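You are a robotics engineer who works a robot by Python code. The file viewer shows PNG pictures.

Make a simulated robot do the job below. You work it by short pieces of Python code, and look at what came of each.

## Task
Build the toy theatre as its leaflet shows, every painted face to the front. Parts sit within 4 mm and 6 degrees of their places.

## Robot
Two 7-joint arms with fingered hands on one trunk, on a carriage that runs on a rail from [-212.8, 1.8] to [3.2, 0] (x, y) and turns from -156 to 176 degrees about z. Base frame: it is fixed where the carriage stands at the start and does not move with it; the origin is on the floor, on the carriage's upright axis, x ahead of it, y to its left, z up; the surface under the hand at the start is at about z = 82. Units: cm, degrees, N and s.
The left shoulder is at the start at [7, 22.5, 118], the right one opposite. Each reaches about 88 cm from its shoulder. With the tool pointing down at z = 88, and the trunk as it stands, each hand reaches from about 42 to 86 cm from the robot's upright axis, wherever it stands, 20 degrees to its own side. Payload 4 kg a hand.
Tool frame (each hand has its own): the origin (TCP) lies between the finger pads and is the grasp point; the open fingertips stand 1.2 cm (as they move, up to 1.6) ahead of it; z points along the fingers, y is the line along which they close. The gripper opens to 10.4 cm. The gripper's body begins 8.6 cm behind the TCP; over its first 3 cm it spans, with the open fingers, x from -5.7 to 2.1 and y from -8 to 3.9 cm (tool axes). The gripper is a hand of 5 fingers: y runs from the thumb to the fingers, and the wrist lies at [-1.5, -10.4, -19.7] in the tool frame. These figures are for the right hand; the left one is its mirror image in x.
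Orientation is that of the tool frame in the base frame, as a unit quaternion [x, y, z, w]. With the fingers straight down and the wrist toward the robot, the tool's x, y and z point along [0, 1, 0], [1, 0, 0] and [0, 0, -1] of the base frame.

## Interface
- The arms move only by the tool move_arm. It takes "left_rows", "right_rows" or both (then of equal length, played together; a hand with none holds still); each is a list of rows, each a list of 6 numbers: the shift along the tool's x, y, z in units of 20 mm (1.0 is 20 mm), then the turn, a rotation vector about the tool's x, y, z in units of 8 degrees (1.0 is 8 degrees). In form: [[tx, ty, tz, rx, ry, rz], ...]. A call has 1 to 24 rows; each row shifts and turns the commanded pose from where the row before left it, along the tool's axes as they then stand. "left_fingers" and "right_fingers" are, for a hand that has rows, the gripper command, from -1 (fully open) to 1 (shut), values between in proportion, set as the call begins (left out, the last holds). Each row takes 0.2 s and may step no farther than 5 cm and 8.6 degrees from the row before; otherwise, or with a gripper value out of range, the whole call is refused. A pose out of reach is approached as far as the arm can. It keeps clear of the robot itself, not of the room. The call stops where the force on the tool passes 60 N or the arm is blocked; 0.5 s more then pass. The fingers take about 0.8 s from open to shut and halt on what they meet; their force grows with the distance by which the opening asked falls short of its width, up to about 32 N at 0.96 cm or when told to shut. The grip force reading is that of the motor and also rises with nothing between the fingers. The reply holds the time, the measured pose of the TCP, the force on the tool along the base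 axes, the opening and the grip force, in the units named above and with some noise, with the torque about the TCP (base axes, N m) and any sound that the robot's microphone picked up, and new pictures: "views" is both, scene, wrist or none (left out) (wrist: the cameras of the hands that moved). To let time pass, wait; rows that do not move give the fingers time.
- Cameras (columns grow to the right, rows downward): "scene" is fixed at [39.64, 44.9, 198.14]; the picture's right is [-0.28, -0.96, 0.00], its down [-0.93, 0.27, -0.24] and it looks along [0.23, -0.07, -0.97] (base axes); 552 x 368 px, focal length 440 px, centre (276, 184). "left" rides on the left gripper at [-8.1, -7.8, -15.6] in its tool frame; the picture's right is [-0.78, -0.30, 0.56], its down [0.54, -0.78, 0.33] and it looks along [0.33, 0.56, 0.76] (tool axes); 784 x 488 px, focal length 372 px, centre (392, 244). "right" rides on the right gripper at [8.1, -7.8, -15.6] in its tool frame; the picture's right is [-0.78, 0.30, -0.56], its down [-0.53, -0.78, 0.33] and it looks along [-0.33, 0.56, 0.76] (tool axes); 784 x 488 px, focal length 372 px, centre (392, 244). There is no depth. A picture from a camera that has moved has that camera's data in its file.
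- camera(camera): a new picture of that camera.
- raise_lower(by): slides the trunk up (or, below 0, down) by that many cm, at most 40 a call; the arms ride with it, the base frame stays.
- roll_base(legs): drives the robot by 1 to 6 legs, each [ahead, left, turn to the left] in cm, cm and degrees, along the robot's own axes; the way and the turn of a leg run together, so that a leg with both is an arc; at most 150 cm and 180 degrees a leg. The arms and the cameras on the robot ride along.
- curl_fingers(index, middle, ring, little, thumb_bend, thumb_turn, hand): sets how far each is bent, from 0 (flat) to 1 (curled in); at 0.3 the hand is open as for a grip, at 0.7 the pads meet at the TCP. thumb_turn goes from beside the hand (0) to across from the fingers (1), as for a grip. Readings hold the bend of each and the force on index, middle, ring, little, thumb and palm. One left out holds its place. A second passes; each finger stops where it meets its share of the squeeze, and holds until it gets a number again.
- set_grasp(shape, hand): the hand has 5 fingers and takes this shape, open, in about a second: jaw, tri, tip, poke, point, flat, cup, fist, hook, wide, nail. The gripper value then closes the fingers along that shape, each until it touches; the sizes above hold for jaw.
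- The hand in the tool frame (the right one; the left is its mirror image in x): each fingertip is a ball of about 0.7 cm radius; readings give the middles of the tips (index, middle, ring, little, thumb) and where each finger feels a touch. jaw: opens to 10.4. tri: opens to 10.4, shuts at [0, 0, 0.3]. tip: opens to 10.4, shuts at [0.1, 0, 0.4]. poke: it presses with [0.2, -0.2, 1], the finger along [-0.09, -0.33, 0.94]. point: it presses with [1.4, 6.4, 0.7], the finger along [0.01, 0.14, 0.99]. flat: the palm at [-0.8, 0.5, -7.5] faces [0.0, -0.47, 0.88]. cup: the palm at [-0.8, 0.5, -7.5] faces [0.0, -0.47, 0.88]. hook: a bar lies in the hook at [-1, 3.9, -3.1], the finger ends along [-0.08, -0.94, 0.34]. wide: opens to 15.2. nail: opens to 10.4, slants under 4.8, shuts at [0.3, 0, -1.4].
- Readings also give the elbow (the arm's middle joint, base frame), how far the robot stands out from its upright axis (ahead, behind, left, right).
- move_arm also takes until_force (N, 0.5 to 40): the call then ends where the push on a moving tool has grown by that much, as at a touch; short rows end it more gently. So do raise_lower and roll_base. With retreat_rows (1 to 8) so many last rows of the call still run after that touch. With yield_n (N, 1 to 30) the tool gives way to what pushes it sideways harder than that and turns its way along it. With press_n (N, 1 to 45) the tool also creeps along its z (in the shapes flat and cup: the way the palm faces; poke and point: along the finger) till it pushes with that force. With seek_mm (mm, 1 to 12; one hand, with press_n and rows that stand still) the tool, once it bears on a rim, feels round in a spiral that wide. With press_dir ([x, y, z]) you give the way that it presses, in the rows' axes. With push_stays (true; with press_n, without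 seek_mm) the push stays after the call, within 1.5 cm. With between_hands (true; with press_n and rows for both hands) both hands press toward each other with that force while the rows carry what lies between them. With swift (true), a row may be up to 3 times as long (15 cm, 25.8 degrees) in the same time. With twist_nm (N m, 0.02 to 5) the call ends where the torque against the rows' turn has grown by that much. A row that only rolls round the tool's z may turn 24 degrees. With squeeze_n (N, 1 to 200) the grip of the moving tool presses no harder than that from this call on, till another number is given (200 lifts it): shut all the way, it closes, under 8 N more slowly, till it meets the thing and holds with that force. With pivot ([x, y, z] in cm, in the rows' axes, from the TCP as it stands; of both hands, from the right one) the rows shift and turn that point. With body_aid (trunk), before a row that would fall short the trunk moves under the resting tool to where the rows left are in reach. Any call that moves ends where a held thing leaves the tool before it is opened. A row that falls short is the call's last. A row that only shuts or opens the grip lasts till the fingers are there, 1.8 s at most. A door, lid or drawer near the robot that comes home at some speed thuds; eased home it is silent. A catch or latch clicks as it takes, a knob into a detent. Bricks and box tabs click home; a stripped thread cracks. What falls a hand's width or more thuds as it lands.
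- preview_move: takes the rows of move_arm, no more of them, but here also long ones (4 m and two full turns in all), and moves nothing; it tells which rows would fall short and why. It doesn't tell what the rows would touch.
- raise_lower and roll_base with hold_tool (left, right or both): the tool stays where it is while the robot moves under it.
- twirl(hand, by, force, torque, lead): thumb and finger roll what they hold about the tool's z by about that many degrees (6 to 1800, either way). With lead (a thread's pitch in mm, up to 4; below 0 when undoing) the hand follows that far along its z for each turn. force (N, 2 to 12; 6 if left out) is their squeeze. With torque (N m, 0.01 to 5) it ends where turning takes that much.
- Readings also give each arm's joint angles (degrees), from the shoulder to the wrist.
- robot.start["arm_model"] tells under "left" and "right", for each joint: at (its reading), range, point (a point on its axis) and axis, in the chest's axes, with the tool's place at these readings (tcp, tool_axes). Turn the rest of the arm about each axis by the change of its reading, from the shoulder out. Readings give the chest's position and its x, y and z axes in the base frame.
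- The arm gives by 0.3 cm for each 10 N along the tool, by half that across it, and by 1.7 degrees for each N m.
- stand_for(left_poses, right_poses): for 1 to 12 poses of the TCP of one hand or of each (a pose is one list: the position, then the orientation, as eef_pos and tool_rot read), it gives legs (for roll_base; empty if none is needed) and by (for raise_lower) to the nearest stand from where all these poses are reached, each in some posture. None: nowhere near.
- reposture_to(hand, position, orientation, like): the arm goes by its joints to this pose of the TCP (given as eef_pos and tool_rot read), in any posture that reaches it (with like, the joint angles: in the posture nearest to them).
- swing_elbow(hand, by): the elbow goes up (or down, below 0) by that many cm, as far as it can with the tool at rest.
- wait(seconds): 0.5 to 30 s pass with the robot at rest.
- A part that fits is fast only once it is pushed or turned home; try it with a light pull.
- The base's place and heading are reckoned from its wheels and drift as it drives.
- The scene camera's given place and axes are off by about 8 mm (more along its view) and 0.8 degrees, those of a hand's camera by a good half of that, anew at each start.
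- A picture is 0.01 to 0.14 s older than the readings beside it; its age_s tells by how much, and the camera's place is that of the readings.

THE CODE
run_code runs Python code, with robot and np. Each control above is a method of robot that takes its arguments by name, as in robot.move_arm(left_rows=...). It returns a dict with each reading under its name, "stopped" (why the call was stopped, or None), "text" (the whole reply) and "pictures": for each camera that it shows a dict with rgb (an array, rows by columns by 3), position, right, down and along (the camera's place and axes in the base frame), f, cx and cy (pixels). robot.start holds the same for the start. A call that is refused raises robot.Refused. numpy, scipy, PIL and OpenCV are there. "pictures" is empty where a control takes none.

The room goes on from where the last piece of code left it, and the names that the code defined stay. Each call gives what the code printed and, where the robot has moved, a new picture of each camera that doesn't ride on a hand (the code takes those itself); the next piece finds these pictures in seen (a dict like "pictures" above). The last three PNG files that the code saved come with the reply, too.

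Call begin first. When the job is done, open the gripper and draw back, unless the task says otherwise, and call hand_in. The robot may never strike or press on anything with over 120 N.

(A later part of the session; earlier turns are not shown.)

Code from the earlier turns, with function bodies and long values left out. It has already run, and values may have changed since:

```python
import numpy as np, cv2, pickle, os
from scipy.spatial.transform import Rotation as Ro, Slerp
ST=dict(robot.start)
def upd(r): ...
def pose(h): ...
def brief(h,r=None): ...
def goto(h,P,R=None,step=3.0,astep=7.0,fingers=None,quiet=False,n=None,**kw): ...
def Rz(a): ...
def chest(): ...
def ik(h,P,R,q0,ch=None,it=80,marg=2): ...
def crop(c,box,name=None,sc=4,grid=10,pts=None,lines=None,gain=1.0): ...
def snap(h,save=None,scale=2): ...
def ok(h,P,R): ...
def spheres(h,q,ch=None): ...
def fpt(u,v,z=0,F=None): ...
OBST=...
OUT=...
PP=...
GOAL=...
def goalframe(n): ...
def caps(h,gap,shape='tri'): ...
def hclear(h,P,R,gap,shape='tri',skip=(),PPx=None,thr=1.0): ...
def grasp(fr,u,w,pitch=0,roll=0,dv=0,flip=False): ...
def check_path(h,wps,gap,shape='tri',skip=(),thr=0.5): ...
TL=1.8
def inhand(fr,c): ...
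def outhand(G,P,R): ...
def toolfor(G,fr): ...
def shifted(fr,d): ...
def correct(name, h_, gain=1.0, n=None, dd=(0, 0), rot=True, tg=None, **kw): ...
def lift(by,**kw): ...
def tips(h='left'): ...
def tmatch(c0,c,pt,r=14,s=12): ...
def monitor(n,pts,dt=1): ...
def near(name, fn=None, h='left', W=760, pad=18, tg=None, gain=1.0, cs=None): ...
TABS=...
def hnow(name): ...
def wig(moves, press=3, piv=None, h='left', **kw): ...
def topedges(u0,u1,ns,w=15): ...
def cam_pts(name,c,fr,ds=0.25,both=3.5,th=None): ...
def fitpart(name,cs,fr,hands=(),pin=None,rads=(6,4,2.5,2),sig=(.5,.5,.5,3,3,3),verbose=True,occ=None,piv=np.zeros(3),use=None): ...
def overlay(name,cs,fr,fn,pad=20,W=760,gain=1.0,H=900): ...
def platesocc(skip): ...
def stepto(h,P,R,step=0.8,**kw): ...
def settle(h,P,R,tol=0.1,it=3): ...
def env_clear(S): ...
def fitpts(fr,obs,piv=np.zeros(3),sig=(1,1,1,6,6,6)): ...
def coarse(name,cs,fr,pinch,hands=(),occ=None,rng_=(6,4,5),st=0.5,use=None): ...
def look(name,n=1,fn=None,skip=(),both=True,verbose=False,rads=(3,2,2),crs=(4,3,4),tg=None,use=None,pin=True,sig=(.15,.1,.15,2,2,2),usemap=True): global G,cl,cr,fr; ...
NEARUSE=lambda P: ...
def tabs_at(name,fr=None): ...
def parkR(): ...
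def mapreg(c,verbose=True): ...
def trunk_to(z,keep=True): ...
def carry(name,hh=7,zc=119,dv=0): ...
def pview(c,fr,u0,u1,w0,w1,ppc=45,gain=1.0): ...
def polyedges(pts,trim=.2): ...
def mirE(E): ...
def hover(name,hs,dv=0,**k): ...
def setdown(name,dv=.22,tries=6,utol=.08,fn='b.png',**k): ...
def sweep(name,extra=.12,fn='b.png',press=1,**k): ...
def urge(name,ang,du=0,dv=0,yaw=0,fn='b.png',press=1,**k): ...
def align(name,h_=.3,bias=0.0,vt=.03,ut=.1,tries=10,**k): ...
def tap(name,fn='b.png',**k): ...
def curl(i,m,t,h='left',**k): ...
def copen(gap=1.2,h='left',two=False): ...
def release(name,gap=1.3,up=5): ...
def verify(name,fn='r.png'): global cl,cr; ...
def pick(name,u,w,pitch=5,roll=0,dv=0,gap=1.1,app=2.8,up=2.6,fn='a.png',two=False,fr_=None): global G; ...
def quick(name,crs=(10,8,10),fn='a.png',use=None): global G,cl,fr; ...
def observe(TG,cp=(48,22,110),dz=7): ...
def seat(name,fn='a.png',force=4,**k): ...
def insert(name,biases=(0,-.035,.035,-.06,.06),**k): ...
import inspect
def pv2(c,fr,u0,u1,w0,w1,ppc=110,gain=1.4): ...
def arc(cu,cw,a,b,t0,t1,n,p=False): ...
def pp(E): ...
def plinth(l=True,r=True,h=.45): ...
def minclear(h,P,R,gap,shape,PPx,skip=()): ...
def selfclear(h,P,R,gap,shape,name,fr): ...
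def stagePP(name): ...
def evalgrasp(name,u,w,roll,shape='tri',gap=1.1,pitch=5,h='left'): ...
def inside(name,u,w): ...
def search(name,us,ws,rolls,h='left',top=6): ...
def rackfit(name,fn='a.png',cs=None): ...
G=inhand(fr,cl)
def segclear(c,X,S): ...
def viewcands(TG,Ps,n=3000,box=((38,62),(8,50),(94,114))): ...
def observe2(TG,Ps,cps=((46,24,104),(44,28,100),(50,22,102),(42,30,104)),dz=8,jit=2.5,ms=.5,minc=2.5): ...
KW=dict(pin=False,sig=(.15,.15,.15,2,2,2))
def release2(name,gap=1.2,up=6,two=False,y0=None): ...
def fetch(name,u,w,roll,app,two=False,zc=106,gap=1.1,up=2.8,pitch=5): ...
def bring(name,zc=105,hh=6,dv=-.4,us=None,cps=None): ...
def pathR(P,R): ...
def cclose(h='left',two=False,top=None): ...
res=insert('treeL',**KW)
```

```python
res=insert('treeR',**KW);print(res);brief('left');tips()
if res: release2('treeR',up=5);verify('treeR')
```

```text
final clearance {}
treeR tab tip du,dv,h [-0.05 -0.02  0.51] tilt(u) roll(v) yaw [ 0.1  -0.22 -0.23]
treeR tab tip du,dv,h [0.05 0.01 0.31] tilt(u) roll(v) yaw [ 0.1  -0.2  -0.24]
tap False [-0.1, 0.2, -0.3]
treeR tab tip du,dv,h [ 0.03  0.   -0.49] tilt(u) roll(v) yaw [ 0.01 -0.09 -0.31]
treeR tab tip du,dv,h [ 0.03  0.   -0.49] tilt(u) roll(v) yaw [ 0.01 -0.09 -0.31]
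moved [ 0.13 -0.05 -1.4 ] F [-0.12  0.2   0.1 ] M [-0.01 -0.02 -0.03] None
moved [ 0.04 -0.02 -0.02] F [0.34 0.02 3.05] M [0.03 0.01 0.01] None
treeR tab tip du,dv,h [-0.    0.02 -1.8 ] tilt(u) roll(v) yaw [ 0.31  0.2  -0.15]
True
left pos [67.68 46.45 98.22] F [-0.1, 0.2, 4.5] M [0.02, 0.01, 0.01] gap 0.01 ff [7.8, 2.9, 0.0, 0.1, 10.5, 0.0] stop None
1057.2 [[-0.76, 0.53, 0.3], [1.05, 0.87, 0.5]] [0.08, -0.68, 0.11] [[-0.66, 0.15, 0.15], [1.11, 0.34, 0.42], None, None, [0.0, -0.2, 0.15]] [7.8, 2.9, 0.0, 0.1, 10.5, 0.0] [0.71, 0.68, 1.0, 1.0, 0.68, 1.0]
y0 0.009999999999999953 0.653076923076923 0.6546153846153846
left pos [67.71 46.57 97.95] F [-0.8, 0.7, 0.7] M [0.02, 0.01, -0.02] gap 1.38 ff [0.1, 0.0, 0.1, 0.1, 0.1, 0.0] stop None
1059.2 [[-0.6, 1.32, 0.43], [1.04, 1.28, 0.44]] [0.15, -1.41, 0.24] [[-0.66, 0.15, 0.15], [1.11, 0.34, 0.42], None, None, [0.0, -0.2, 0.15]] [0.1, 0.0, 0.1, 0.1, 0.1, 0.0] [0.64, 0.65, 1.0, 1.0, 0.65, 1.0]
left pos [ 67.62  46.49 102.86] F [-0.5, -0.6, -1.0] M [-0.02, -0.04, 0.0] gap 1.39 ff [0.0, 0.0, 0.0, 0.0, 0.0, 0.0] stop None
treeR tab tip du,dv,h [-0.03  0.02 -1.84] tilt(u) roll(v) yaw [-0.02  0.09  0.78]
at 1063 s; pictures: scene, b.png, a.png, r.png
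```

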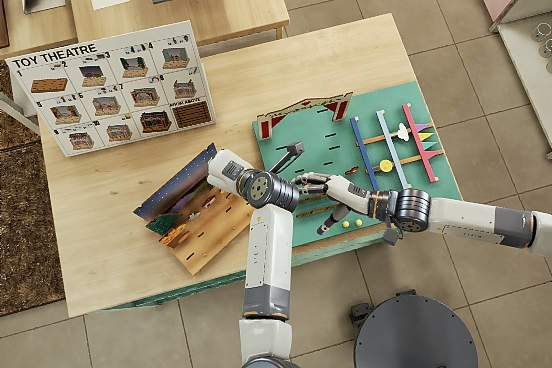

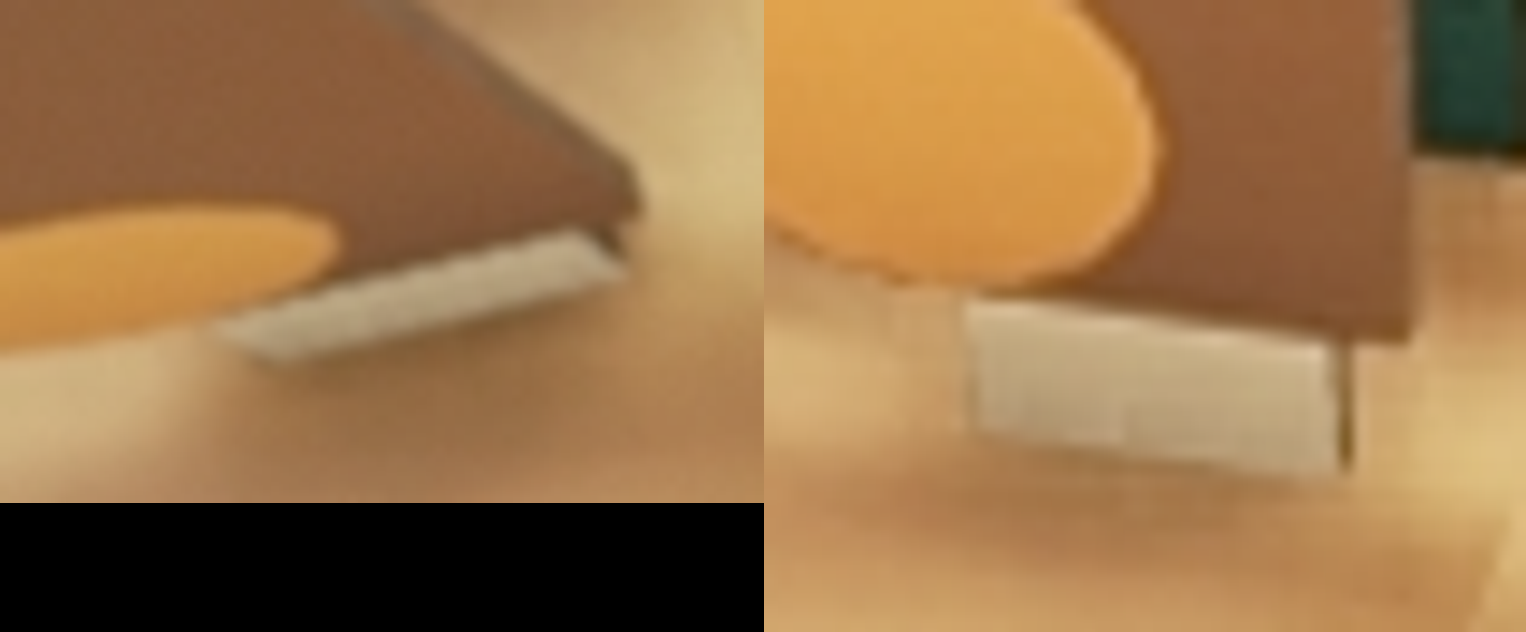

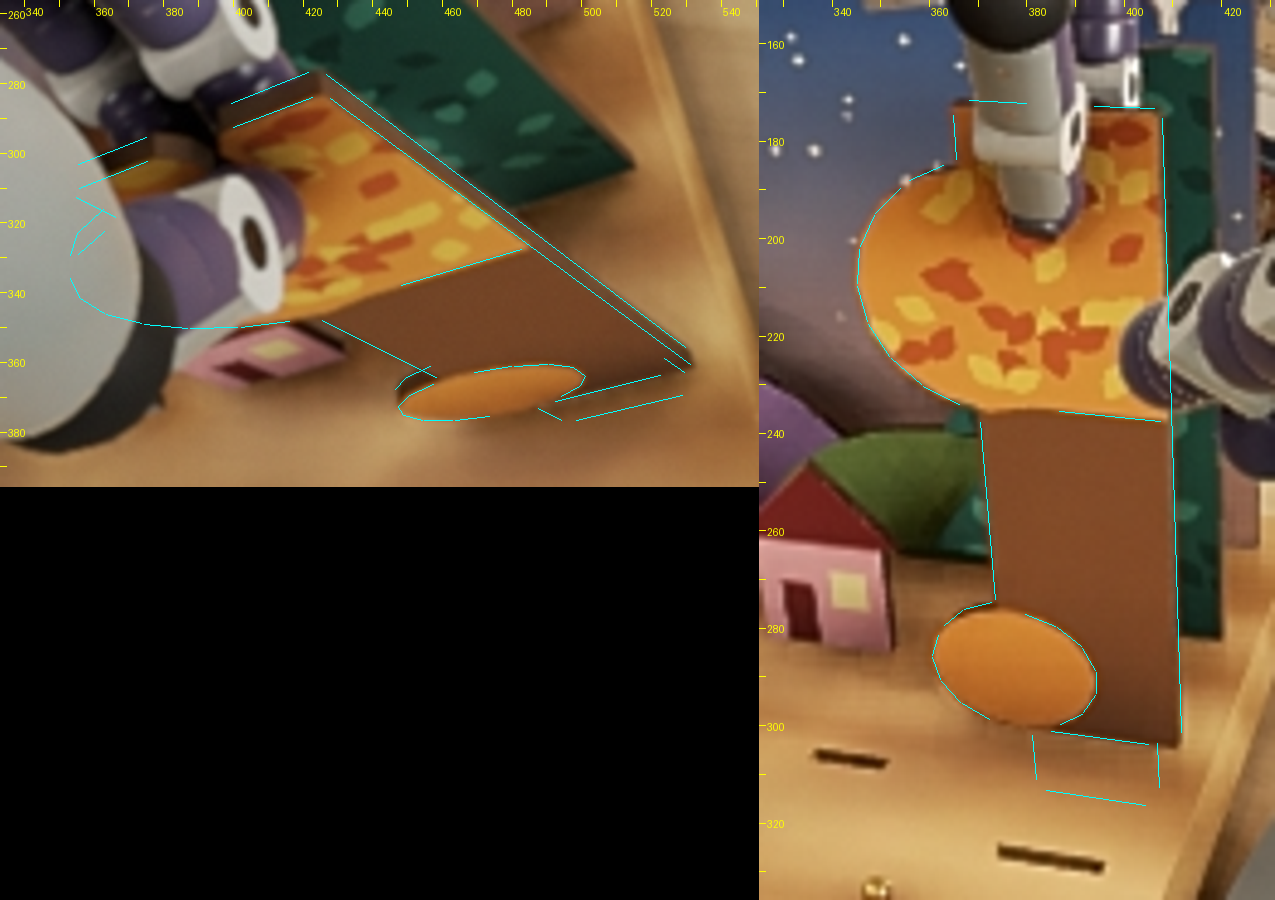

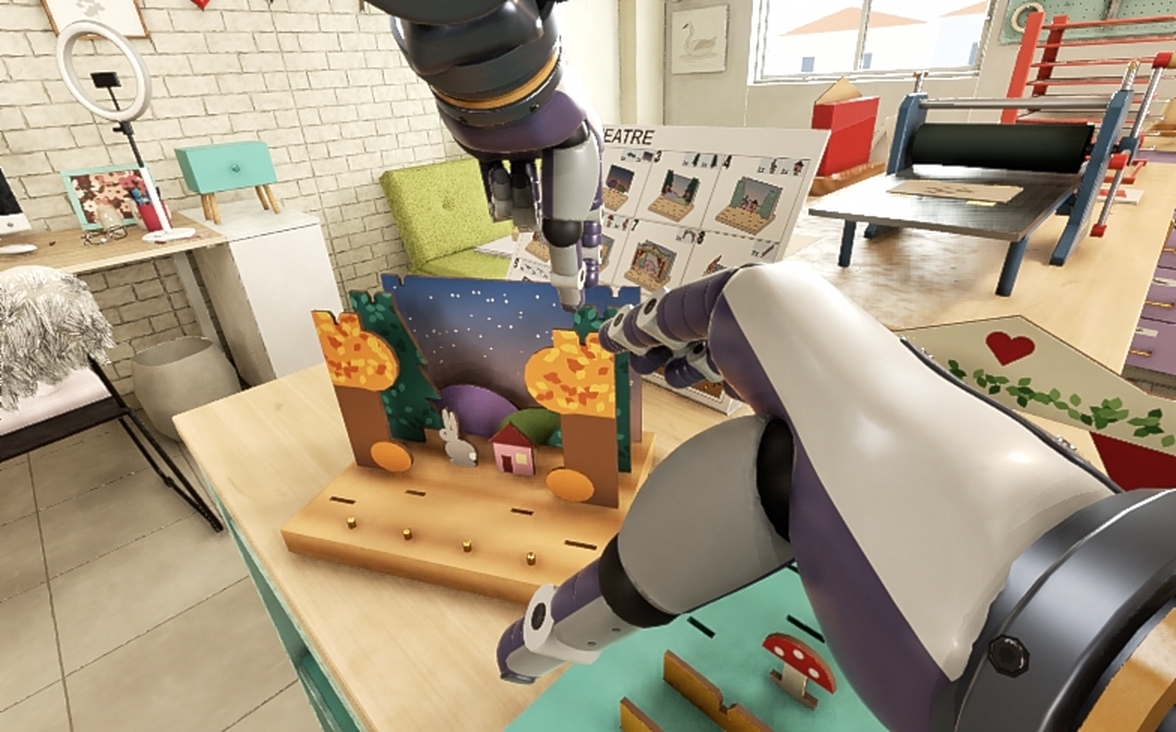

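```python
def evalgrasp(name,u,w,roll,shape='tri',gap=1.1,pitch=5,h='left',yaw=0):
    X=stagePP(name);out=[]
    for f in(PP[name],goalframe(name)):
        P,R=grasp((f[0],Rz(yaw)@f[1]),u,w,pitch,roll);out.append(min((minclear(h,P+[0,0,dz],R,gap,shape,X,[name]) for dz in(0,1,2,3)),key=lambda x:x[1][0]))
    return out,round(selfclear(h,P,R,gap,shape,name,f),2)
print(OUT['fox'])
OUT['fox']=np.array([[-1.3,0],[1.3,0],[1.3,.45],[.75,.5],[1.1,1.8],[.7,3.25],[1.2,3.55],[1.4,4],[1.17,4.45],[.78,5.6],[.5,4.8],[.08,4.8],[-.2,5.6],[-.57,4.45],[-.8,4],[-.5,3.35],[-1,2.6],[-1.4,2.9],[-2,2.3],[-2.1,1.5],[-1.8,.6]])
search('fox',[0,.3,.6],[3.8,4.0,4.2],[15,20,25,30,35,40,45])
search('mush',[-.6,-.3,0,.3],[2.8,3.1,3.3],[-30,-25,-20,-15,-10,-5,0])
```

```text
[(-1.3, 0), (1.3, 0), (1.1, 2.9), (1.4, 4.2), (0.8, 5.7), (-0.4, 5.7), (-0.8, 4.1), (-1, 2.9), (-1.9, 2.8), (-2.2, 1.6)]
fox tri left
fox tip left
   (0.62, 0.3, 4.2, 45, 0.44, 'rail1', 2.75, 'treeL', 0.62, 1.19)
   (0.44, 0, 4.0, 45, 0.43, 'rail1', 2.55, 'treeL', 0.44, 0.85)
   (0.42, 0, 4.2, 45, 0.59, 'rail1', 2.67, 'treeL', 0.42, 1.02)
   (0.27, 0.3, 4.2, 40, 0.45, 'rail1', 2.75, 'treeL', 0.27, 1.16)
   (0.07, 0, 4.2, 40, 0.61, 'rail1', 2.67, 'treeL', 0.07, 1.03)
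   (0.04, 0, 4.0, 40, 0.44, 'rail1', 2.55, 'treeL', 0.04, 0.85)
mush tri left
   (0.41, -0.6, 3.1, -30, 0.35, 'rail1', 1.93, 'house', 0.41, 2.08)
   (0.4, -0.3, 3.3, -25, 0.4, 'rail1', 2.05, 'house', 0.4, 2.14)
   (0.38, -0.3, 3.1, -20, 0.51, 'rail1', 1.94, 'house', 0.38, 2.03)
   (0.37, -0.3, 3.3, -30, 0.36, 'rail1', 2.05, 'house', 0.37, 2.12)
   (0.32, -0.3, 3.3, -20, 0.39, 'rail1', 2.05, 'treeR', 0.32, 2.15)
   (0.32, 0, 3.3, -25, 0.34, 'rail1', 2.05, 'treeR', 0.32, 2.1)
mush tip left
   (1.1, -0.6, 3.3, -25, 0.43, 'rail1', 2.05, 'house', 1.1, 2.01)
   (1.06, -0.6, 3.3, -20, 0.48, 'rail1', 2.05, 'treeR', 1.06, 2.05)
   (1.03, -0.6, 3.1, -20, 0.68, 'rail1', 1.94, 'house', 1.03, 1.88)
   (1.02, -0.6, 3.1, -25, 0.63, 'rail1', 1.94, 'house', 1.02, 1.84)
   (1.02, -0.3, 3.3, -25, 0.4, 'rail1', 2.05, 'house', 1.02, 1.86)
   (0.94, -0.3, 3.1, -25, 0.59, 'rail1', 1.94, 'house', 0.94, 1.69)
at 1063 s; pictures: none, as the robot has not moved
```

```python
parkR();goto('left',pose('left')[0]+[-4,-3,4],quiet=True)
TK=[]
for bi,bt in((.66,.70),(.64,.72),(.62,.74),(.60,.76),(.58,.78),(.56,.80),(.54,.83)):
    curl(bi,bi,bt);T=np.array(ST['left_fingertips']);TK.append((bi,bt,T));print(bi,bt,T[[0,1,4]].tolist(),ST['left_finger forces'])
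snap('left','a.png',1.5);copen(1.3)
```

```text
0.66 0.7 [[-0.61, 1.34, 0.42], [1.14, 1.18, 0.41], [0.09, -0.81, 0.3]] [0.1, 0.0, 0.0, 0.1, 0.0, 0.0]
0.64 0.72 [[-0.58, 1.49, 0.42], [1.14, 1.48, 0.32], [0.01, -0.4, 0.14]] [0.0, 0.1, 0.0, 0.0, 0.0, 0.0]
0.62 0.74 [[-0.53, 1.68, 0.3], [1.2, 1.72, 0.31], [-0.08, -0.03, -0.02]] [0.0, 0.1, 0.1, 0.0, 0.0, 0.1]
0.6 0.76 [[-0.69, 2.05, 0.33], [1.08, 2.02, 0.46], [-0.1, 0.36, -0.04]] [0.0, 0.0, 0.0, 0.0, 0.1, 0.1]
0.58 0.78 [[-0.57, 2.41, 0.34], [1.11, 2.39, 0.39], [-0.23, 0.85, -0.31]] [0.0, 0.1, 0.0, 0.0, 0.0, 0.0]
0.56 0.8 [[-0.64, 2.54, 0.39], [1.17, 2.5, 0.37], [-0.34, 1.1, -0.51]] [0.0, 0.1, 0.0, 0.1, 0.0, 0.0]
0.54 0.83 [[-0.56, 2.78, 0.28], [1.14, 2.84, 0.41], [-0.43, 1.54, -0.9]] [0.0, 0.0, 0.0, 0.0, 0.0, 0.1]
at 1076 s; pictures: scene, a.png
```

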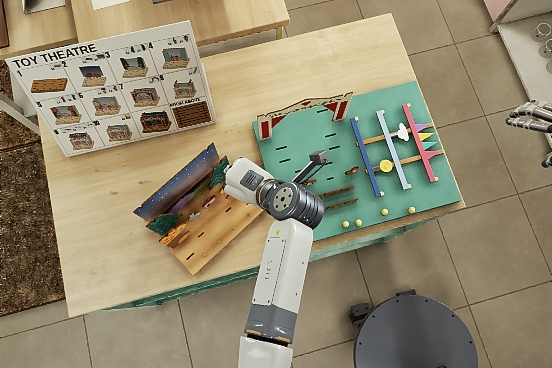

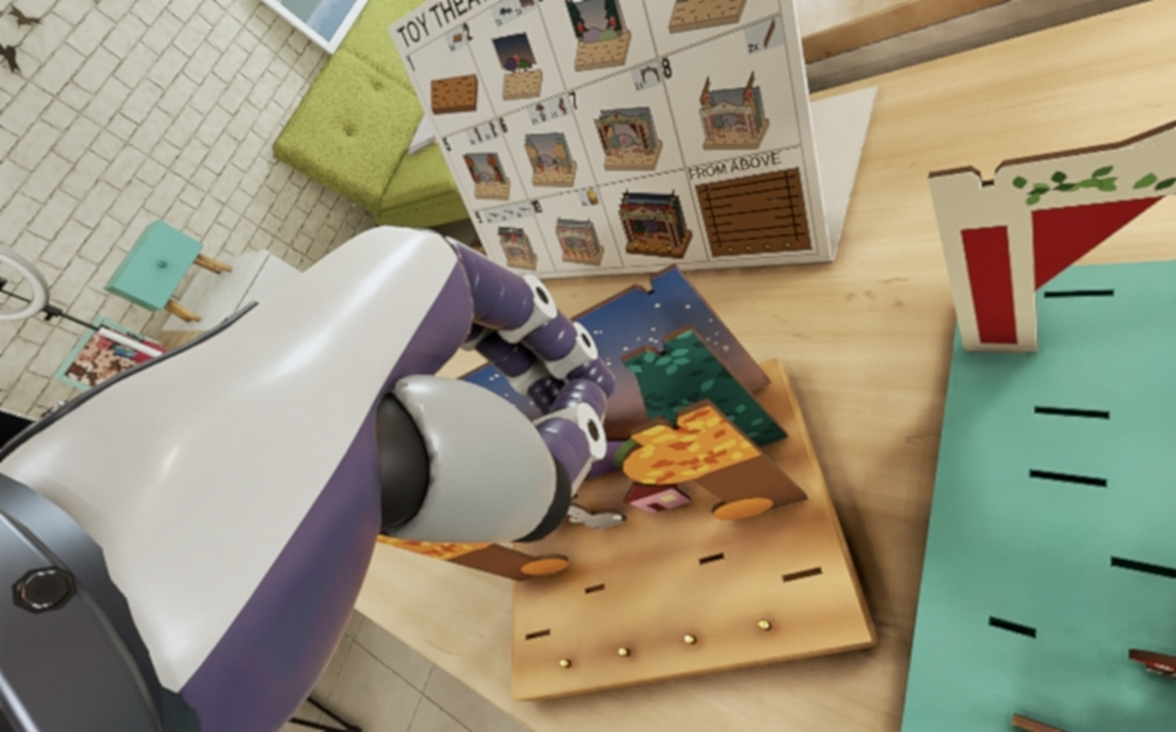

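```python
upd(robot.set_grasp(shape='tip',hand='left'));print(ST['left_fingertips'],ST['left_bend'])
upd(robot.curl_fingers(hand='left',index=.55,middle=1,ring=1,little=1,thumb_bend=.68,thumb_turn=1));print(ST['left_fingertips'],ST['left_bend'])
for bi,bt in((.58,.72),(.60,.75),(.61,.765)):
    curl(bi,1,bt);T=np.array(ST['left_fingertips']);print(bi,bt,T[[0,1,4]].tolist(),ST['left_finger forces'])
cl=snap('left');crop(cl,(280,170,480,360),'a.png',5);print(ST['left_shape'])
```

```text
[[-0.05, 5.74, 0.35], [0.86, -0.49, -4.42], [2.56, -0.6, -5.9], [3.62, -0.81, -6.35], [0.04, -5.72, 0.19]] [0.32, 0.91, 0.97, 0.98, 0.33, 0.98]
[[-0.66, 2.65, 0.41], [0.93, -0.77, -5.77], [2.58, -1.02, -6.23], [3.63, -1.01, -6.72], [0.01, -1.13, 0.33]] [0.55, 1.0, 1.0, 1.0, 0.68, 1.0]
0.58 0.72 [[-0.64, 2.39, 0.44], [0.93, -0.77, -5.77], [-0.12, -0.43, 0.21]] [0.1, 0.0, 0.0, 0.0, 0.1, 0.0]
0.6 0.75 [[-0.58, 1.96, 0.4], [0.93, -0.77, -5.77], [-0.17, 0.21, 0.06]] [0.0, 0.1, 0.1, 0.1, 0.0, 0.1]
0.61 0.765 [[-0.58, 2.0, 0.39], [0.93, -0.77, -5.77], [-0.13, 0.37, -0.05]] [0.0, 0.1, 0.1, 0.0, 0.0, 0.0]
fingers
at 1081 s; pictures: scene, a.png
```

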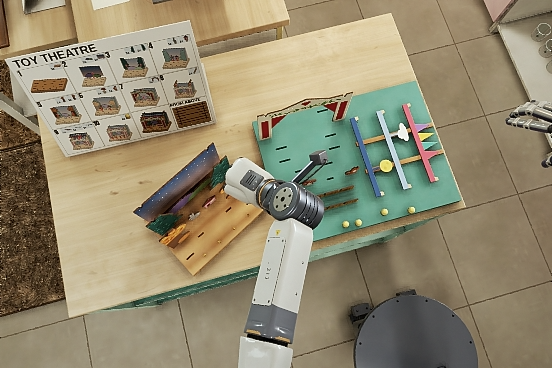

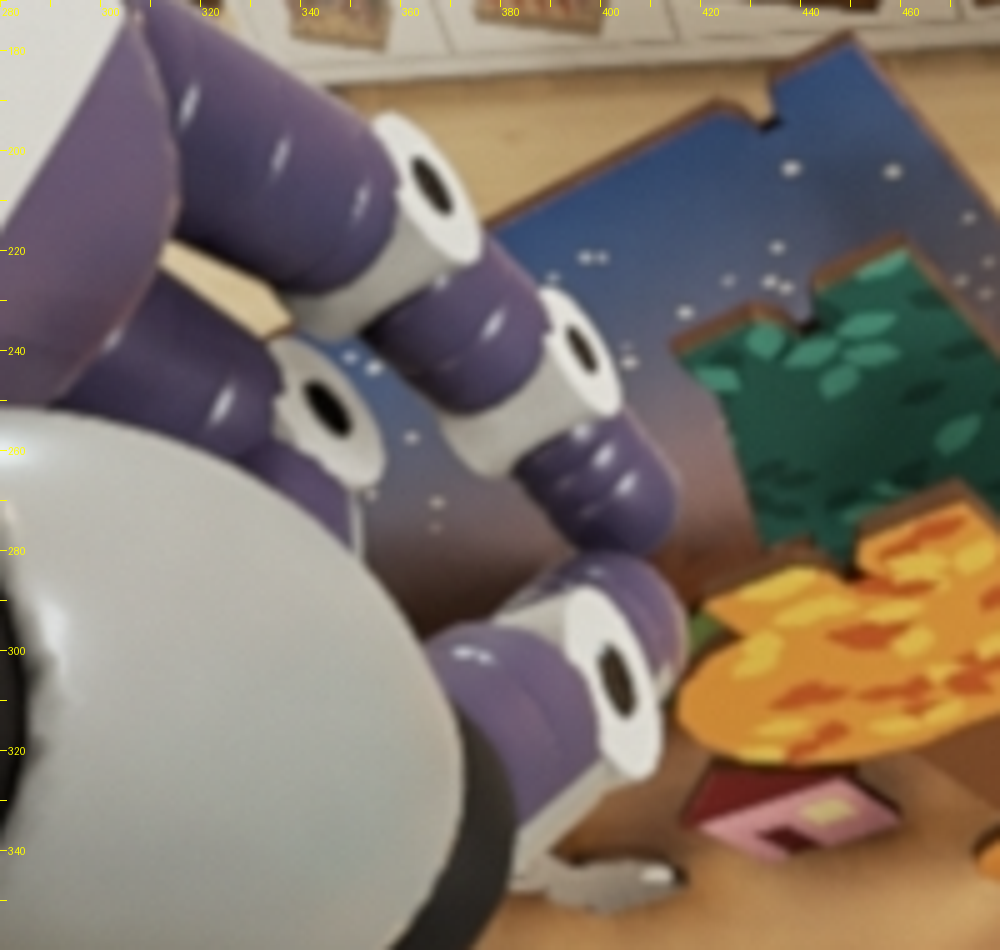

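```python
TBt=np.array([[.60,.1,-2.4,.3],[.65,.08,-1.5,.3],[.68,.03,-1.1,.32],[.70,.03,-.8,.28],[.72,-.05,-.41,.17],[.74,-.1,-.03,.03],[.76,-.14,.34,-.08],[.78,-.23,.78,-.3],[.80,-.34,1.1,-.5],[.83,-.43,1.54,-.9]])
def thumbtip(b): return np.array([np.interp(b,TBt[:,0],TBt[:,k]) for k in(1,2,3)])
def fy(b): return 1.3+(.66-b)*12.6
_caps0=caps;HB=None
def caps2(h,bi,bm,bt):
    C=[]
    def chain(ps):
        for a,b in zip(ps,ps[1:]):
            a=np.array(a);b=np.array(b)
            for t in np.linspace(0,1,int(np.linalg.norm(a[:3]-b[:3])/0.4)+2):C.append(a*(1-t)+b*t)
    yt=fy(bi);e=yt-.93;chain([(-.62,yt,.38,.7),(-.8,yt+.95-.15*e,-.85,.78),(-1.15,2.85+.55*e,-3.3,.85),(-1.4,3.0,-8,.9)])
    if bm>.9: chain([(1,3.3,-8,.9),(1,2.9,-3.2,.85),(.95,.1,-3.7,.75),(.93,-.77,-5.77,.7)])
    else: yt=fy(bm);e=yt-.93;chain([(1.1,yt,.38,.7),(1.05,yt+1.3-.15*e,-.65,.78),(1,3.6+.55*e,-3.1,.85),(1,3.3,-8,.9)])
    chain([(3.4,2.6,-8,.8),(3.1,2.5,-3.5,.8),(2.7,-.1,-3.9,.75),(2.55,-1,-6.2,.7)]);chain([(5,1.5,-8,.8),(4.6,1.6,-4.3,.75),(4,-.2,-4.5,.7),(3.6,-1,-6.7,.65)])
    T=thumbtip(bt);yt=-T[1];e=yt-.93
    chain([(*T,.75),(-.2,-yt-1+.3*e,-1.6+(T[2]-.3)*.3,.85),(-.6,-2.95-.35*e,-4.9,1.05),(-1.1,-2.7-.2*e,-7,1.45),(-1.1,-2.6,-8.8,1.4)])
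    for x,y in((-1,2),(1,2.2),(3,1.6),(4.4,.6)): chain([(x,y,-8.5,1.4),(1.5+(x-1.5)*.4,-4.5,-11.8,2.2)])
    chain([(1.5,-6.5,-13.5,3.3),(1.5,-8.5,-16,3.6)]);C.append(np.array([1.5,-10.4,-19.7,6]));chain([(0,-8.5,-16,1),(-8,-8.8,-17,1.2)]);C.append(np.array([-8.5,-8.6,-16.7,2.8]))
    C=np.array(C)
    if h=='right':C[:,0]*=-1
    return C
def caps(h,gap,shape='tri'):
    if HB is None: return _caps0(h,gap,shape if shape in('tri','tip','jaw') else 'tri')
    bi,bm,bt=HB;return caps2(h,bi-gap/25,bm if bm>.9 else bm-gap/25,bt-gap/36)
def pinchgeo(bi,bm,bt,sag=.1):
    T=thumbtip(bt)-[0,0,sag];I=np.array([-.62,fy(bi),.37])
    if bm<.9: I[0]=T[0]
    n=(I-T)/np.linalg.norm(I-T);return (I+T)/2,n,np.linalg.norm(I-T)
def graspN(fr,u,w,B,roll=0,dv=0):
    pin,n,_=pinchgeo(*B);up=np.array([0,0,-1.]);up-=n*(up@n);up/=np.linalg.norm(up);A=np.stack([np.cross(n,up),n,up],1)
    o,M=fr;R=M@Ro.from_rotvec([0,np.radians(roll),0]).as_matrix()@A.T;return o+M@[u,dv,w]-R@pin,R
def evalN(name,u,w,B,roll,gap=.9):
    global HB
    HB=B;X=stagePP(name);out=[]
    for f in(PP[name],goalframe(name)):
        P,R=graspN(f,u,w,B,roll);out.append(min((minclear('left',P+[0,0,dz],R,gap,'x',X,[name]) for dz in(0,1,2,3,4)),key=lambda x:x[1][0]))
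    s=round(selfclear('left',P,R,0,'x',name,f),2);HB=None;return out,s
for B in((.675,1,.72),(.645,1,.74),(.625,1,.76)):
    print(B,pinchgeo(*B))
    for roll in(0,10,20,30): print('  fox',roll,evalN('fox',.3,4.05,B,roll))
for B in((.67,.665,.72),(.64,.635,.74),(.62,.615,.76),(.645,1,.74)):
    print(B,pinchgeo(*B))
    for roll in(0,-10,-20): print('  mush',roll,evalN('mush',0,3.1,B,roll))
print(graspN(PP['fox'],0,4,(.69,.69,.70),20)[1],grasp(PP['fox'],0,4,5,20)[1])
```

```text
(0.675, 1, 0.72) (array([-0.34,  0.35,  0.22]), array([-0.35,  0.92,  0.18]), np.float64(1.651769051653408))
  fox 0 ([('rail1', (2.58, [0.0, -0.9, 0.3])), ('treeL', (-0.18, [-1.2, 3.2, -3.3]))], np.float64(1.31))
  fox 10 ([('rail1', (2.56, [0.0, -0.9, 0.3])), ('treeL', (-0.03, [1.0, 2.9, -3.2]))], np.float64(1.27))
  fox 20 ([('rail1', (2.54, [0.0, -0.9, 0.3])), ('treeL', (-0.0, [1.0, 2.9, -3.2]))], np.float64(1.24))
  fox 30 ([('rail1', (2.52, [0.0, -0.9, 0.3])), ('treeL', (0.4, [1.0, 2.9, -3.2]))], np.float64(1.27))
(0.645, 1, 0.74) (array([-0.36,  0.73,  0.15]), array([-0.31,  0.91,  0.26]), np.float64(1.6647405203214107))
  fox 0 ([('rail1', (2.53, [-0.1, -0.7, -0.1])), ('treeL', (-0.01, [-1.0, 3.1, -2.2]))], np.float64(1.1))
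  fox 10 ([('rail1', (2.5, [-0.1, -0.7, -0.1])), ('treeL', (0.45, [-0.8, 2.8, -1.2]))], np.float64(1.03))
  fox 20 ([('rail1', (2.48, [-0.1, -0.7, -0.1])), ('treeL', (0.6, [1.0, 2.9, -3.2]))], np.float64(1.0))
  fox 30 ([('rail1', (2.45, [-0.1, -0.7, -0.1])), ('treeL', (0.9, [1.0, 2.9, -3.2]))], np.float64(1.05))
(0.625, 1, 0.76) (array([-0.38,  1.04,  0.1 ]), array([-0.3 ,  0.89,  0.35]), np.float64(1.5797787819818323))
  fox 0 ([('rail1', (2.49, [-0.1, -0.7, -0.8])), ('treeL', (0.23, [-1.0, 3.3, -2.2]))], np.float64(0.89))
  fox 10 ([('rail1', (2.46, [-0.1, -0.7, -0.8])), ('treeL', (0.56, [-0.8, 3.0, -0.8]))], np.float64(0.8))
  fox 20 ([('rail1', (2.42, [-0.1, -0.7, -0.8])), ('treeL', (0.8, [-0.8, 3.0, -0.8]))], np.float64(0.77))
  fox 30 ([('rail1', (2.38, [-0.1, -0.7, -0.8])), ('treeL', (1.06, [-0.8, 3.0, -0.8]))], np.float64(0.83))
(0.67, 0.665, 0.72) (array([-0.05,  0.38,  0.22]), array([0.  , 0.98, 0.19]), np.float64(1.6121588011111063))
  mush 0 ([('rail1', (1.7, [-0.1, -1.4, -0.7])), ('treeR', (-0.85, [-1.2, 3.2, -3.3]))], np.float64(1.78))
  mush -10 ([('rail1', (1.7, [-0.1, -1.4, -0.7])), ('treeR', (-0.62, [-1.1, 3.1, -2.9]))], np.float64(1.8))
  mush -20 ([('rail1', (1.69, [-0.1, -1.4, -0.7])), ('treeR', (0.02, [-1.0, 3.0, -2.6]))], np.float64(1.79))
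(0.64, 0.635, 0.74) (array([-0.1 ,  0.76,  0.15]), array([0.  , 0.96, 0.27]), np.float64(1.6420487203490648))
  mush 0 ([('rail1', (1.47, [-0.1, -1.3, -1.0])), ('treeR', (-0.42, [-1.2, 3.4, -3.3]))], np.float64(1.61))
  mush -10 ([('rail1', (1.46, [-0.1, -1.3, -1.0])), ('treeR', (-0.34, [-1.1, 3.3, -2.9]))], np.float64(1.63))
  mush -20 ([('rail1', (1.45, [-0.1, -1.3, -1.0])), ('treeR', (0.17, [-1.0, 3.1, -1.9]))], np.float64(1.62))
(0.62, 0.615, 0.76) (array([-0.14,  1.07,  0.1 ]), array([0.  , 0.94, 0.35]), np.float64(1.5639040891307885))
  mush 0 ([('rail1', (1.24, [-0.2, -1.2, -1.4])), ('treeR', (-0.05, [-1.0, 3.3, -1.9]))], np.float64(1.45))
  mush -10 ([('rail1', (1.24, [-0.2, -1.2, -1.4])), ('treeR', (0.08, [-1.0, 3.3, -2.2]))], np.float64(1.46))
  mush -20 ([('rail1', (1.22, [-0.2, -1.4, -1.7])), ('treeR', (0.39, [-1.0, 3.3, -1.9]))], np.float64(1.45))
(0.645, 1, 0.74) (array([-0.36,  0.73,  0.15]), array([-0.31,  0.91,  0.26]), np.float64(1.6647405203214107))
  mush 0 ([('rail1', (1.53, [-0.1, -1.3, -1.0])), ('treeR', (-0.05, [-1.2, 3.4, -3.3]))], np.float64(1.56))
  mush -10 ([('rail1', (1.58, [-0.1, -1.3, -1.0])), ('treeR', (0.6, [-1.1, 3.3, -2.9]))], np.float64(1.57))
  mush -20 ([('rail1', (1.62, [-0.1, -1.3, -1.0])), ('treeR', (1.14, [-1.0, 3.0, -1.9]))], np.float64(1.53))
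[[ 0.01  0.99  0.11]
 [ 0.94 -0.05  0.34]
 [ 0.34  0.1  -0.93]] [[ 0.01  1.    0.09]
 [ 0.94 -0.04  0.34]
 [ 0.34  0.08 -0.94]]
at 1081 s; pictures: none, as the robot has not moved
```

```python
PIN=np.array([0,0,.35])
for fn_ in (quick,look):
    src=inspect.getsource(fn_).replace("@[0,0,.35]","@PIN").replace("@[0,0,.3]","@PIN");exec(src,globals())
def curlB(B,gap=0.,sq=0.):
    bi,bm,bt=B;return curl(bi-gap/25+sq,bm if bm>.9 else bm-gap/25+sq*.55,bt-gap/36+sq*.55)
def aboveN(name,u,w,B,roll,app,zc=106,gap=1.0):
    global HB,PIN
    HB=B;PIN=pinchgeo(*B)[0];Pg,Rg=graspN(PP[name],u,w,B,roll);P0,R0=pose('left');zc=max(zc,P0[2])
    W=[(P0,R0),(np.r_[P0[:2],zc],R0),(np.r_[Pg[:2],zc],Rg),(Pg+[0,0,app+3],Rg)]
    cp=check_path('left',W,1.4,thr=.4);print(cp,[ik('left',P,R,ST['left_joint angles']) for P,R in((Pg,Rg),graspN(goalframe(name),u,w,B,roll))])
    if cp: return False
    for P,R in W[1:]:
        if not ok('left',P,R):return False
        goto('left',P,R,step=2,astep=5,quiet=True)
    curlB(B,gap);tips();f=rackfit(name,'c.png');return np.linalg.norm(f[0]-PP[name][0])<.25
def pickN(name,u,w,B,roll,app,up=2.8,gap=1.0,sqs=(-.012,.006,.024)):
    global G
    Pg,Rg=graspN(PP[name],u,w,B,roll);print('clearance',check_path('left',[(Pg+[0,0,app],Rg),(Pg,Rg)],gap))
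    stepto('left',Pg+[0,0,app],Rg);settle('left',Pg+[0,0,app],Rg,tol=.09,it=4)
    r=lift(Pg[2]-pose('left')[0][2],until_force=3);brief('left');print(pose('left')[0]-Pg)
    if r['stopped'] or max(r['left_finger forces'])>1: print('TOUCH');snap('left','b.png');return False
    for s in sqs: curlB(B,0,s);tips()
    upd(robot.wait(seconds=1));tips();brief('left');P,R=pose('left');G=(R.T@(PP[name][0]-P),R.T@PP[name][1])
    if ST['left_finger forces'][4]<4: print('NO GRIP');snap('left','b.png');return False
    r=lift(up,until_force=6);brief('left');upd(robot.wait(seconds=1));tips();snap('left','b.png',1.5);return not r['stopped']
OBST['tall']=([78.5,13,80],[80.7,37.5,102])
BF=(.635,1,.75);print(aboveN('fox',.3,4.05,BF,25,2.8));print(ST['left_joint angles']);snap('left','b.png',1.5);
```

```text
{} [(array([ 35.87,  16.65, -78.71,  66.48, -24.65, -73.76,  89.29]), 0.017294751855551384), (array([ 29.81,  46.94, -64.08,  58.63, -14.16, -56.51,  98.75]), 0.0003865184324329444)]
1087.5 [[-0.57, 2.12, 0.4], [0.93, -0.77, -5.77]] [-0.09, -0.31, 0.19] [[-0.66, 0.15, 0.15], [1.11, 0.34, 0.42], None, None, [0.0, -0.2, 0.15]] [0.1, 0.0, 0.0, 0.0, 0.0, 0.0] [0.59, 1.0, 1.0, 1.0, 0.73, 1.0]
fox seen offset [0.02 0.07 0.  ]
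True
[40.4, 21.9, -80.7, 79.6, -18.8, -81.4, 85.2]
at 1088 s; pictures: scene, c.png, b.png
```

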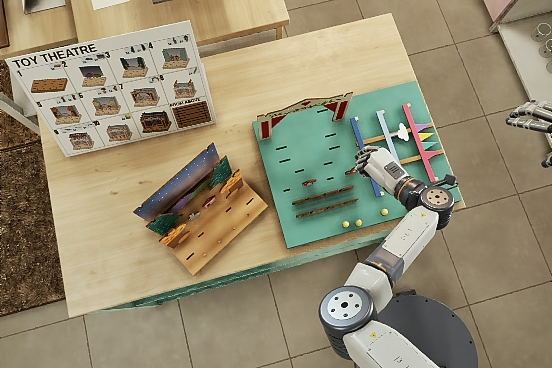

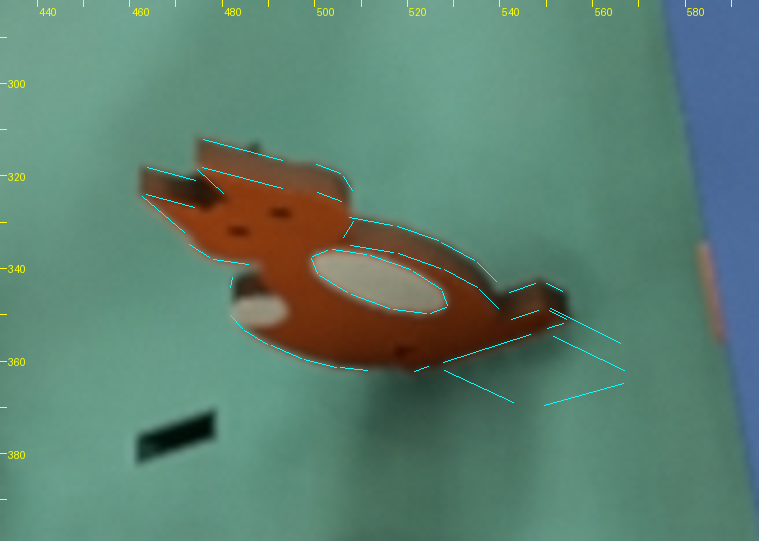

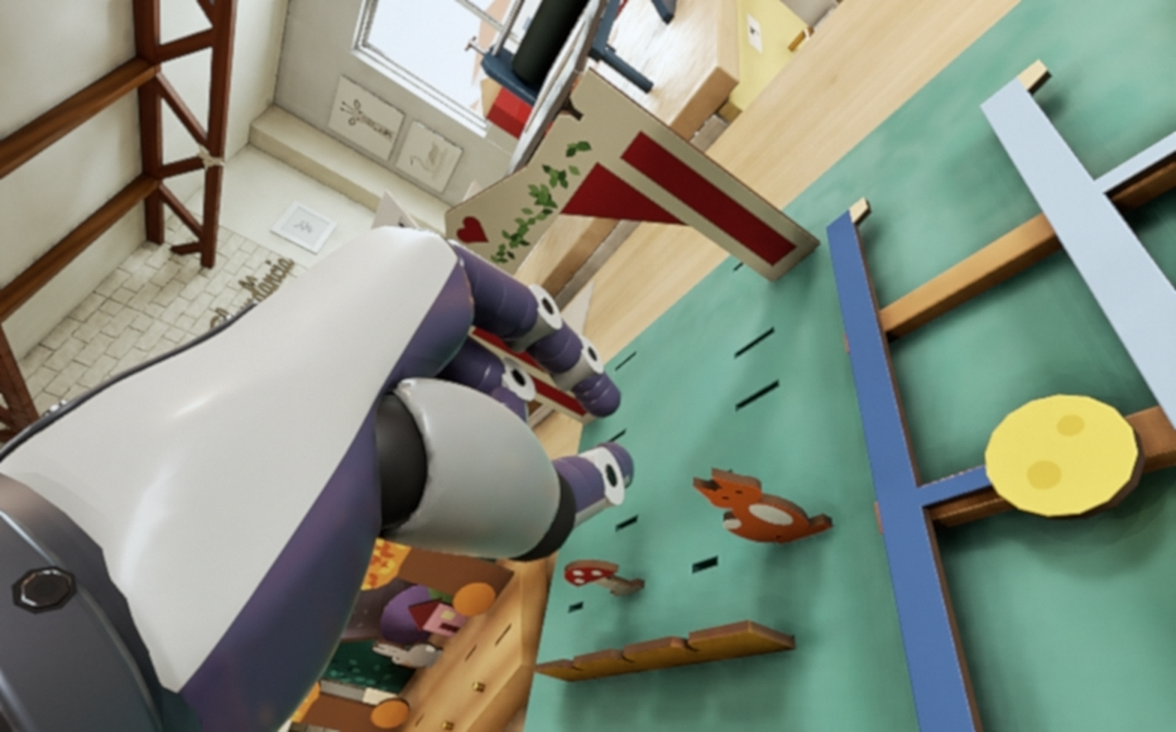

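```python
S=spheres('left',ST['left_joint angles']);print((S[:,2]-S[:,3]).round(0),ST['left_elbow'])
if pickN('fox',.3,4.05,BF,25,2.8): G0=G;quick('fox',crs=(14,12,16))
```

```text
[ 95.  98.  96.  90.  98.  98. 101.  98. 136. 112. 131. 110. 126. 108. 121. 106. 116. 103. 111. 101.] [31.45, 32.79, 118.15]
clearance {'fox': (0.31, [-0.1, -0.4, 0.2], [63.2, 15.8, 89.3])}
settled err [ 0.07  0.07 -0.01]
left pos [63.19 15.83 88.2 ] F [-1.3, -0.1, -0.2] M [0.0, 0.02, 0.02] gap 1.05 ff [0.1, 0.0, 0.0, 0.0, 0.1, 0.0] stop None
[0.01 0.04 0.08]
1092.9 [[-0.64, 1.81, 0.37], [0.93, -0.77, -5.77]] [-0.12, -0.01, 0.08] [[-0.66, 0.15, 0.15], [1.11, 0.34, 0.42], None, None, [0.0, -0.2, 0.15]] [0.1, 0.1, 0.1, 0.2, 0.0, 0.0] [0.62, 1.0, 1.0, 1.0, 0.73, 1.0]
1094.0 [[-0.61, 1.46, 0.32], [0.93, -0.77, -5.77]] [-0.15, 0.16, -0.07] [[-0.49, 1.18, 0.2], None, None, None, [-0.44, 0.72, 0.08]] [3.3, 0.0, 0.0, 0.0, 3.4, 0.1] [0.64, 1.0, 1.0, 1.0, 0.74, 1.0]
1095.0 [[-0.67, 1.43, 0.54], [0.93, -0.77, -5.77]] [-0.27, 0.42, -0.21] [[-0.54, 1.05, 0.24], None, None, None, [-0.44, 0.79, -0.14]] [4.7, 0.1, 0.1, 0.1, 4.4, 0.0] [0.64, 1.0, 1.0, 1.0, 0.76, 1.0]
1096.0 [[-0.67, 1.43, 0.54], [0.93, -0.77, -5.77]] [-0.27, 0.42, -0.21] [[-0.51, 1.08, 0.33], None, None, None, [-0.4, 0.78, -0.09]] [4.8, 0.0, 0.0, 0.1, 4.5, 0.0] [0.64, 1.0, 1.0, 1.0, 0.76, 1.0]
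left pos [63.17 15.82 88.16] F [0.5, 0.4, 1.1] M [0.01, -0.02, 0.03] gap 0.0 ff [4.8, 0.0, 0.0, 0.1, 4.5, 0.0] stop None
left pos [63.23 15.7  90.87] F [0.6, 0.2, 1.0] M [0.01, 0.0, -0.04] gap 0.0 ff [4.8, 0.1, 0.0, 0.0, 4.8, 0.0] stop None
1099.4 [[-0.64, 1.43, 0.37], [0.93, -0.77, -5.77]] [-0.27, 0.42, -0.21] [[-0.54, 1.09, 0.31], None, None, None, [-0.37, 0.79, 0.04]] [4.8, 0.1, 0.0, 0.1, 4.7, 0.0] [0.64, 1.0, 1.0, 1.0, 0.76, 1.0]
change [-2.67  1.12 -2.32] foot [64.08 15.99 85.27]
at 1099 s; pictures: scene, b.png, a.png
```

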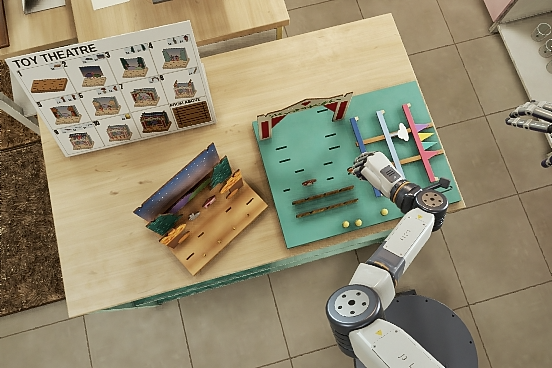

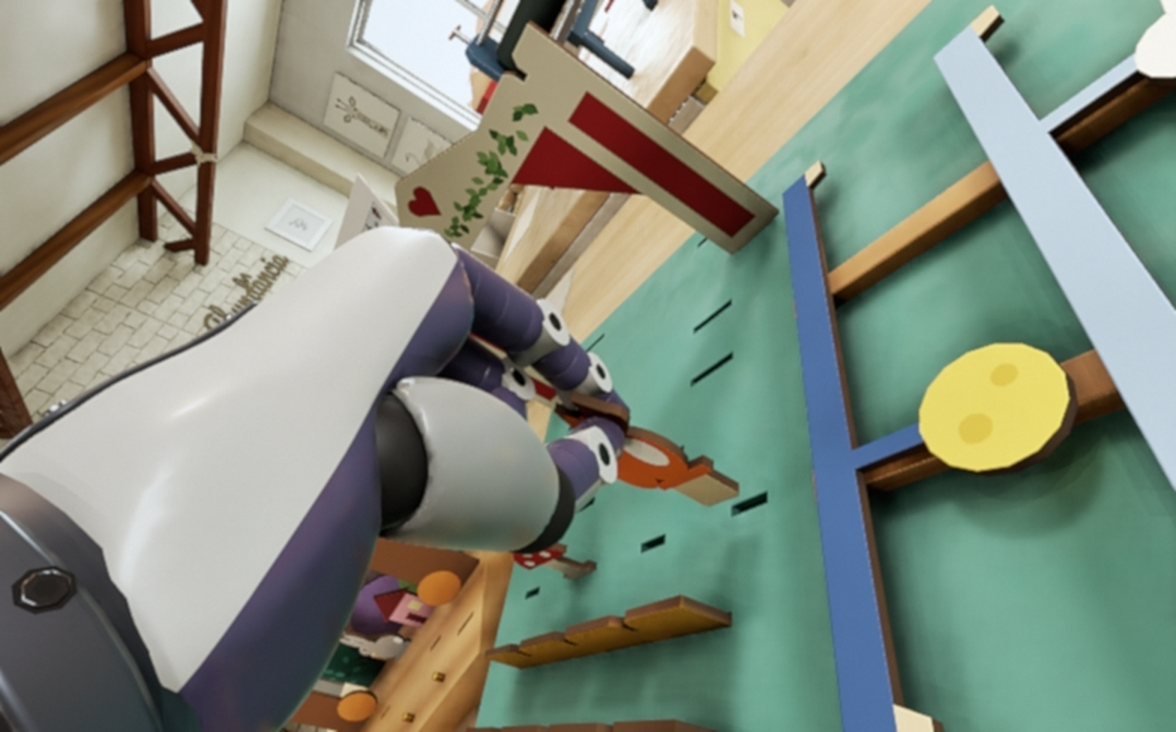

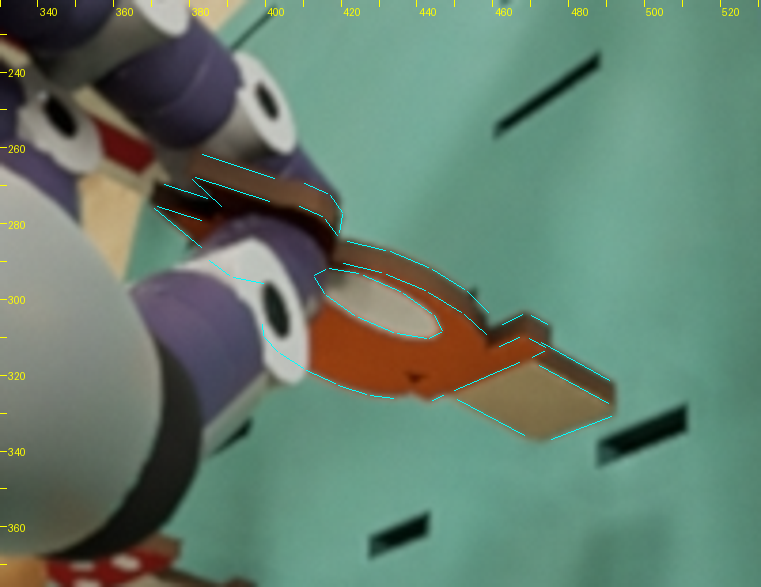

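```python
def bring(name,zc=105,hh=6,dv=-.4,cps=None):
    P,R=toolfor(G,goalframe(name));P1,_=toolfor(G,shifted(goalframe(name),[0,dv,TL+hh]));P0,R0=pose('left')
    cp=check_path('left',[(np.r_[P0[:2],zc],R0),(np.r_[P1[:2],zc],R),(P1,R),(P+[0,0,3],R),(P,R)],.3,skip=[name],thr=1.5);print('goal clearance',cp)
    if any(v[0]<.3 for v in cp.values()):return False
    if not carry(name,hh=hh,zc=zc,dv=dv):return False
    u,v=GOAL[name];TG=[fpt(u+t+s,v,0) for t in TABS[name] for s in(-.9,.9)]+[fpt(u+TABS[name][0],v-.3,2)]
    if not observe2(TG,[(P+[0,0,2],R),(P+[0,0,3.5],R)],dz=hh+2,**({'cps':cps} if cps else {})):return False
    look(name,crs=(5,5,8),pin=False,sig=(.2,.2,.2,3,3,3),fn='a.png');return True
print(bring('fox',zc=104,hh=4,dv=-2.5,cps=((43,22,109),(46,20,104),(42,26,100),(52,22,100))));snap('right','b.png',1.5);
```

```text
goal clearance {'treeL': (1.27, [1.0, 2.9, -3.2], [58.0, 58.0, 91.1])}
left pos [ 63.22  16.02 103.82] F [-0.6, 0.0, -0.1] M [0.04, 0.01, -0.02] gap 0.0 ff [4.8, 0.0, 0.0, 0.1, 4.8, 0.0] stop None
left at [55.83 56.94 93.83] err [ 0.01  0.12 -0.06] aerr 0.3 F [0.4, 0.3, -0.1] gap 0.0 stop None
views 95 29
views 25 11
views 1 0
views 0 0
23
right at [ 58.38  30.   102.99] err [ 0.05 -0.24  0.12] aerr 0.3 F [-0.3, -0.2, -0.4] gap 10.19 stop None
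observer [ 44.38  18.8  110.99] [ 23.68 -35.89  26.6 ] 0.8831804593824906
fox tab tip du,dv,h [-0.12 -2.47  4.02] tilt(u) roll(v) yaw [-0.12  0.32 -1.11]
True
at 1117 s; pictures: scene, a.png, b.png
```

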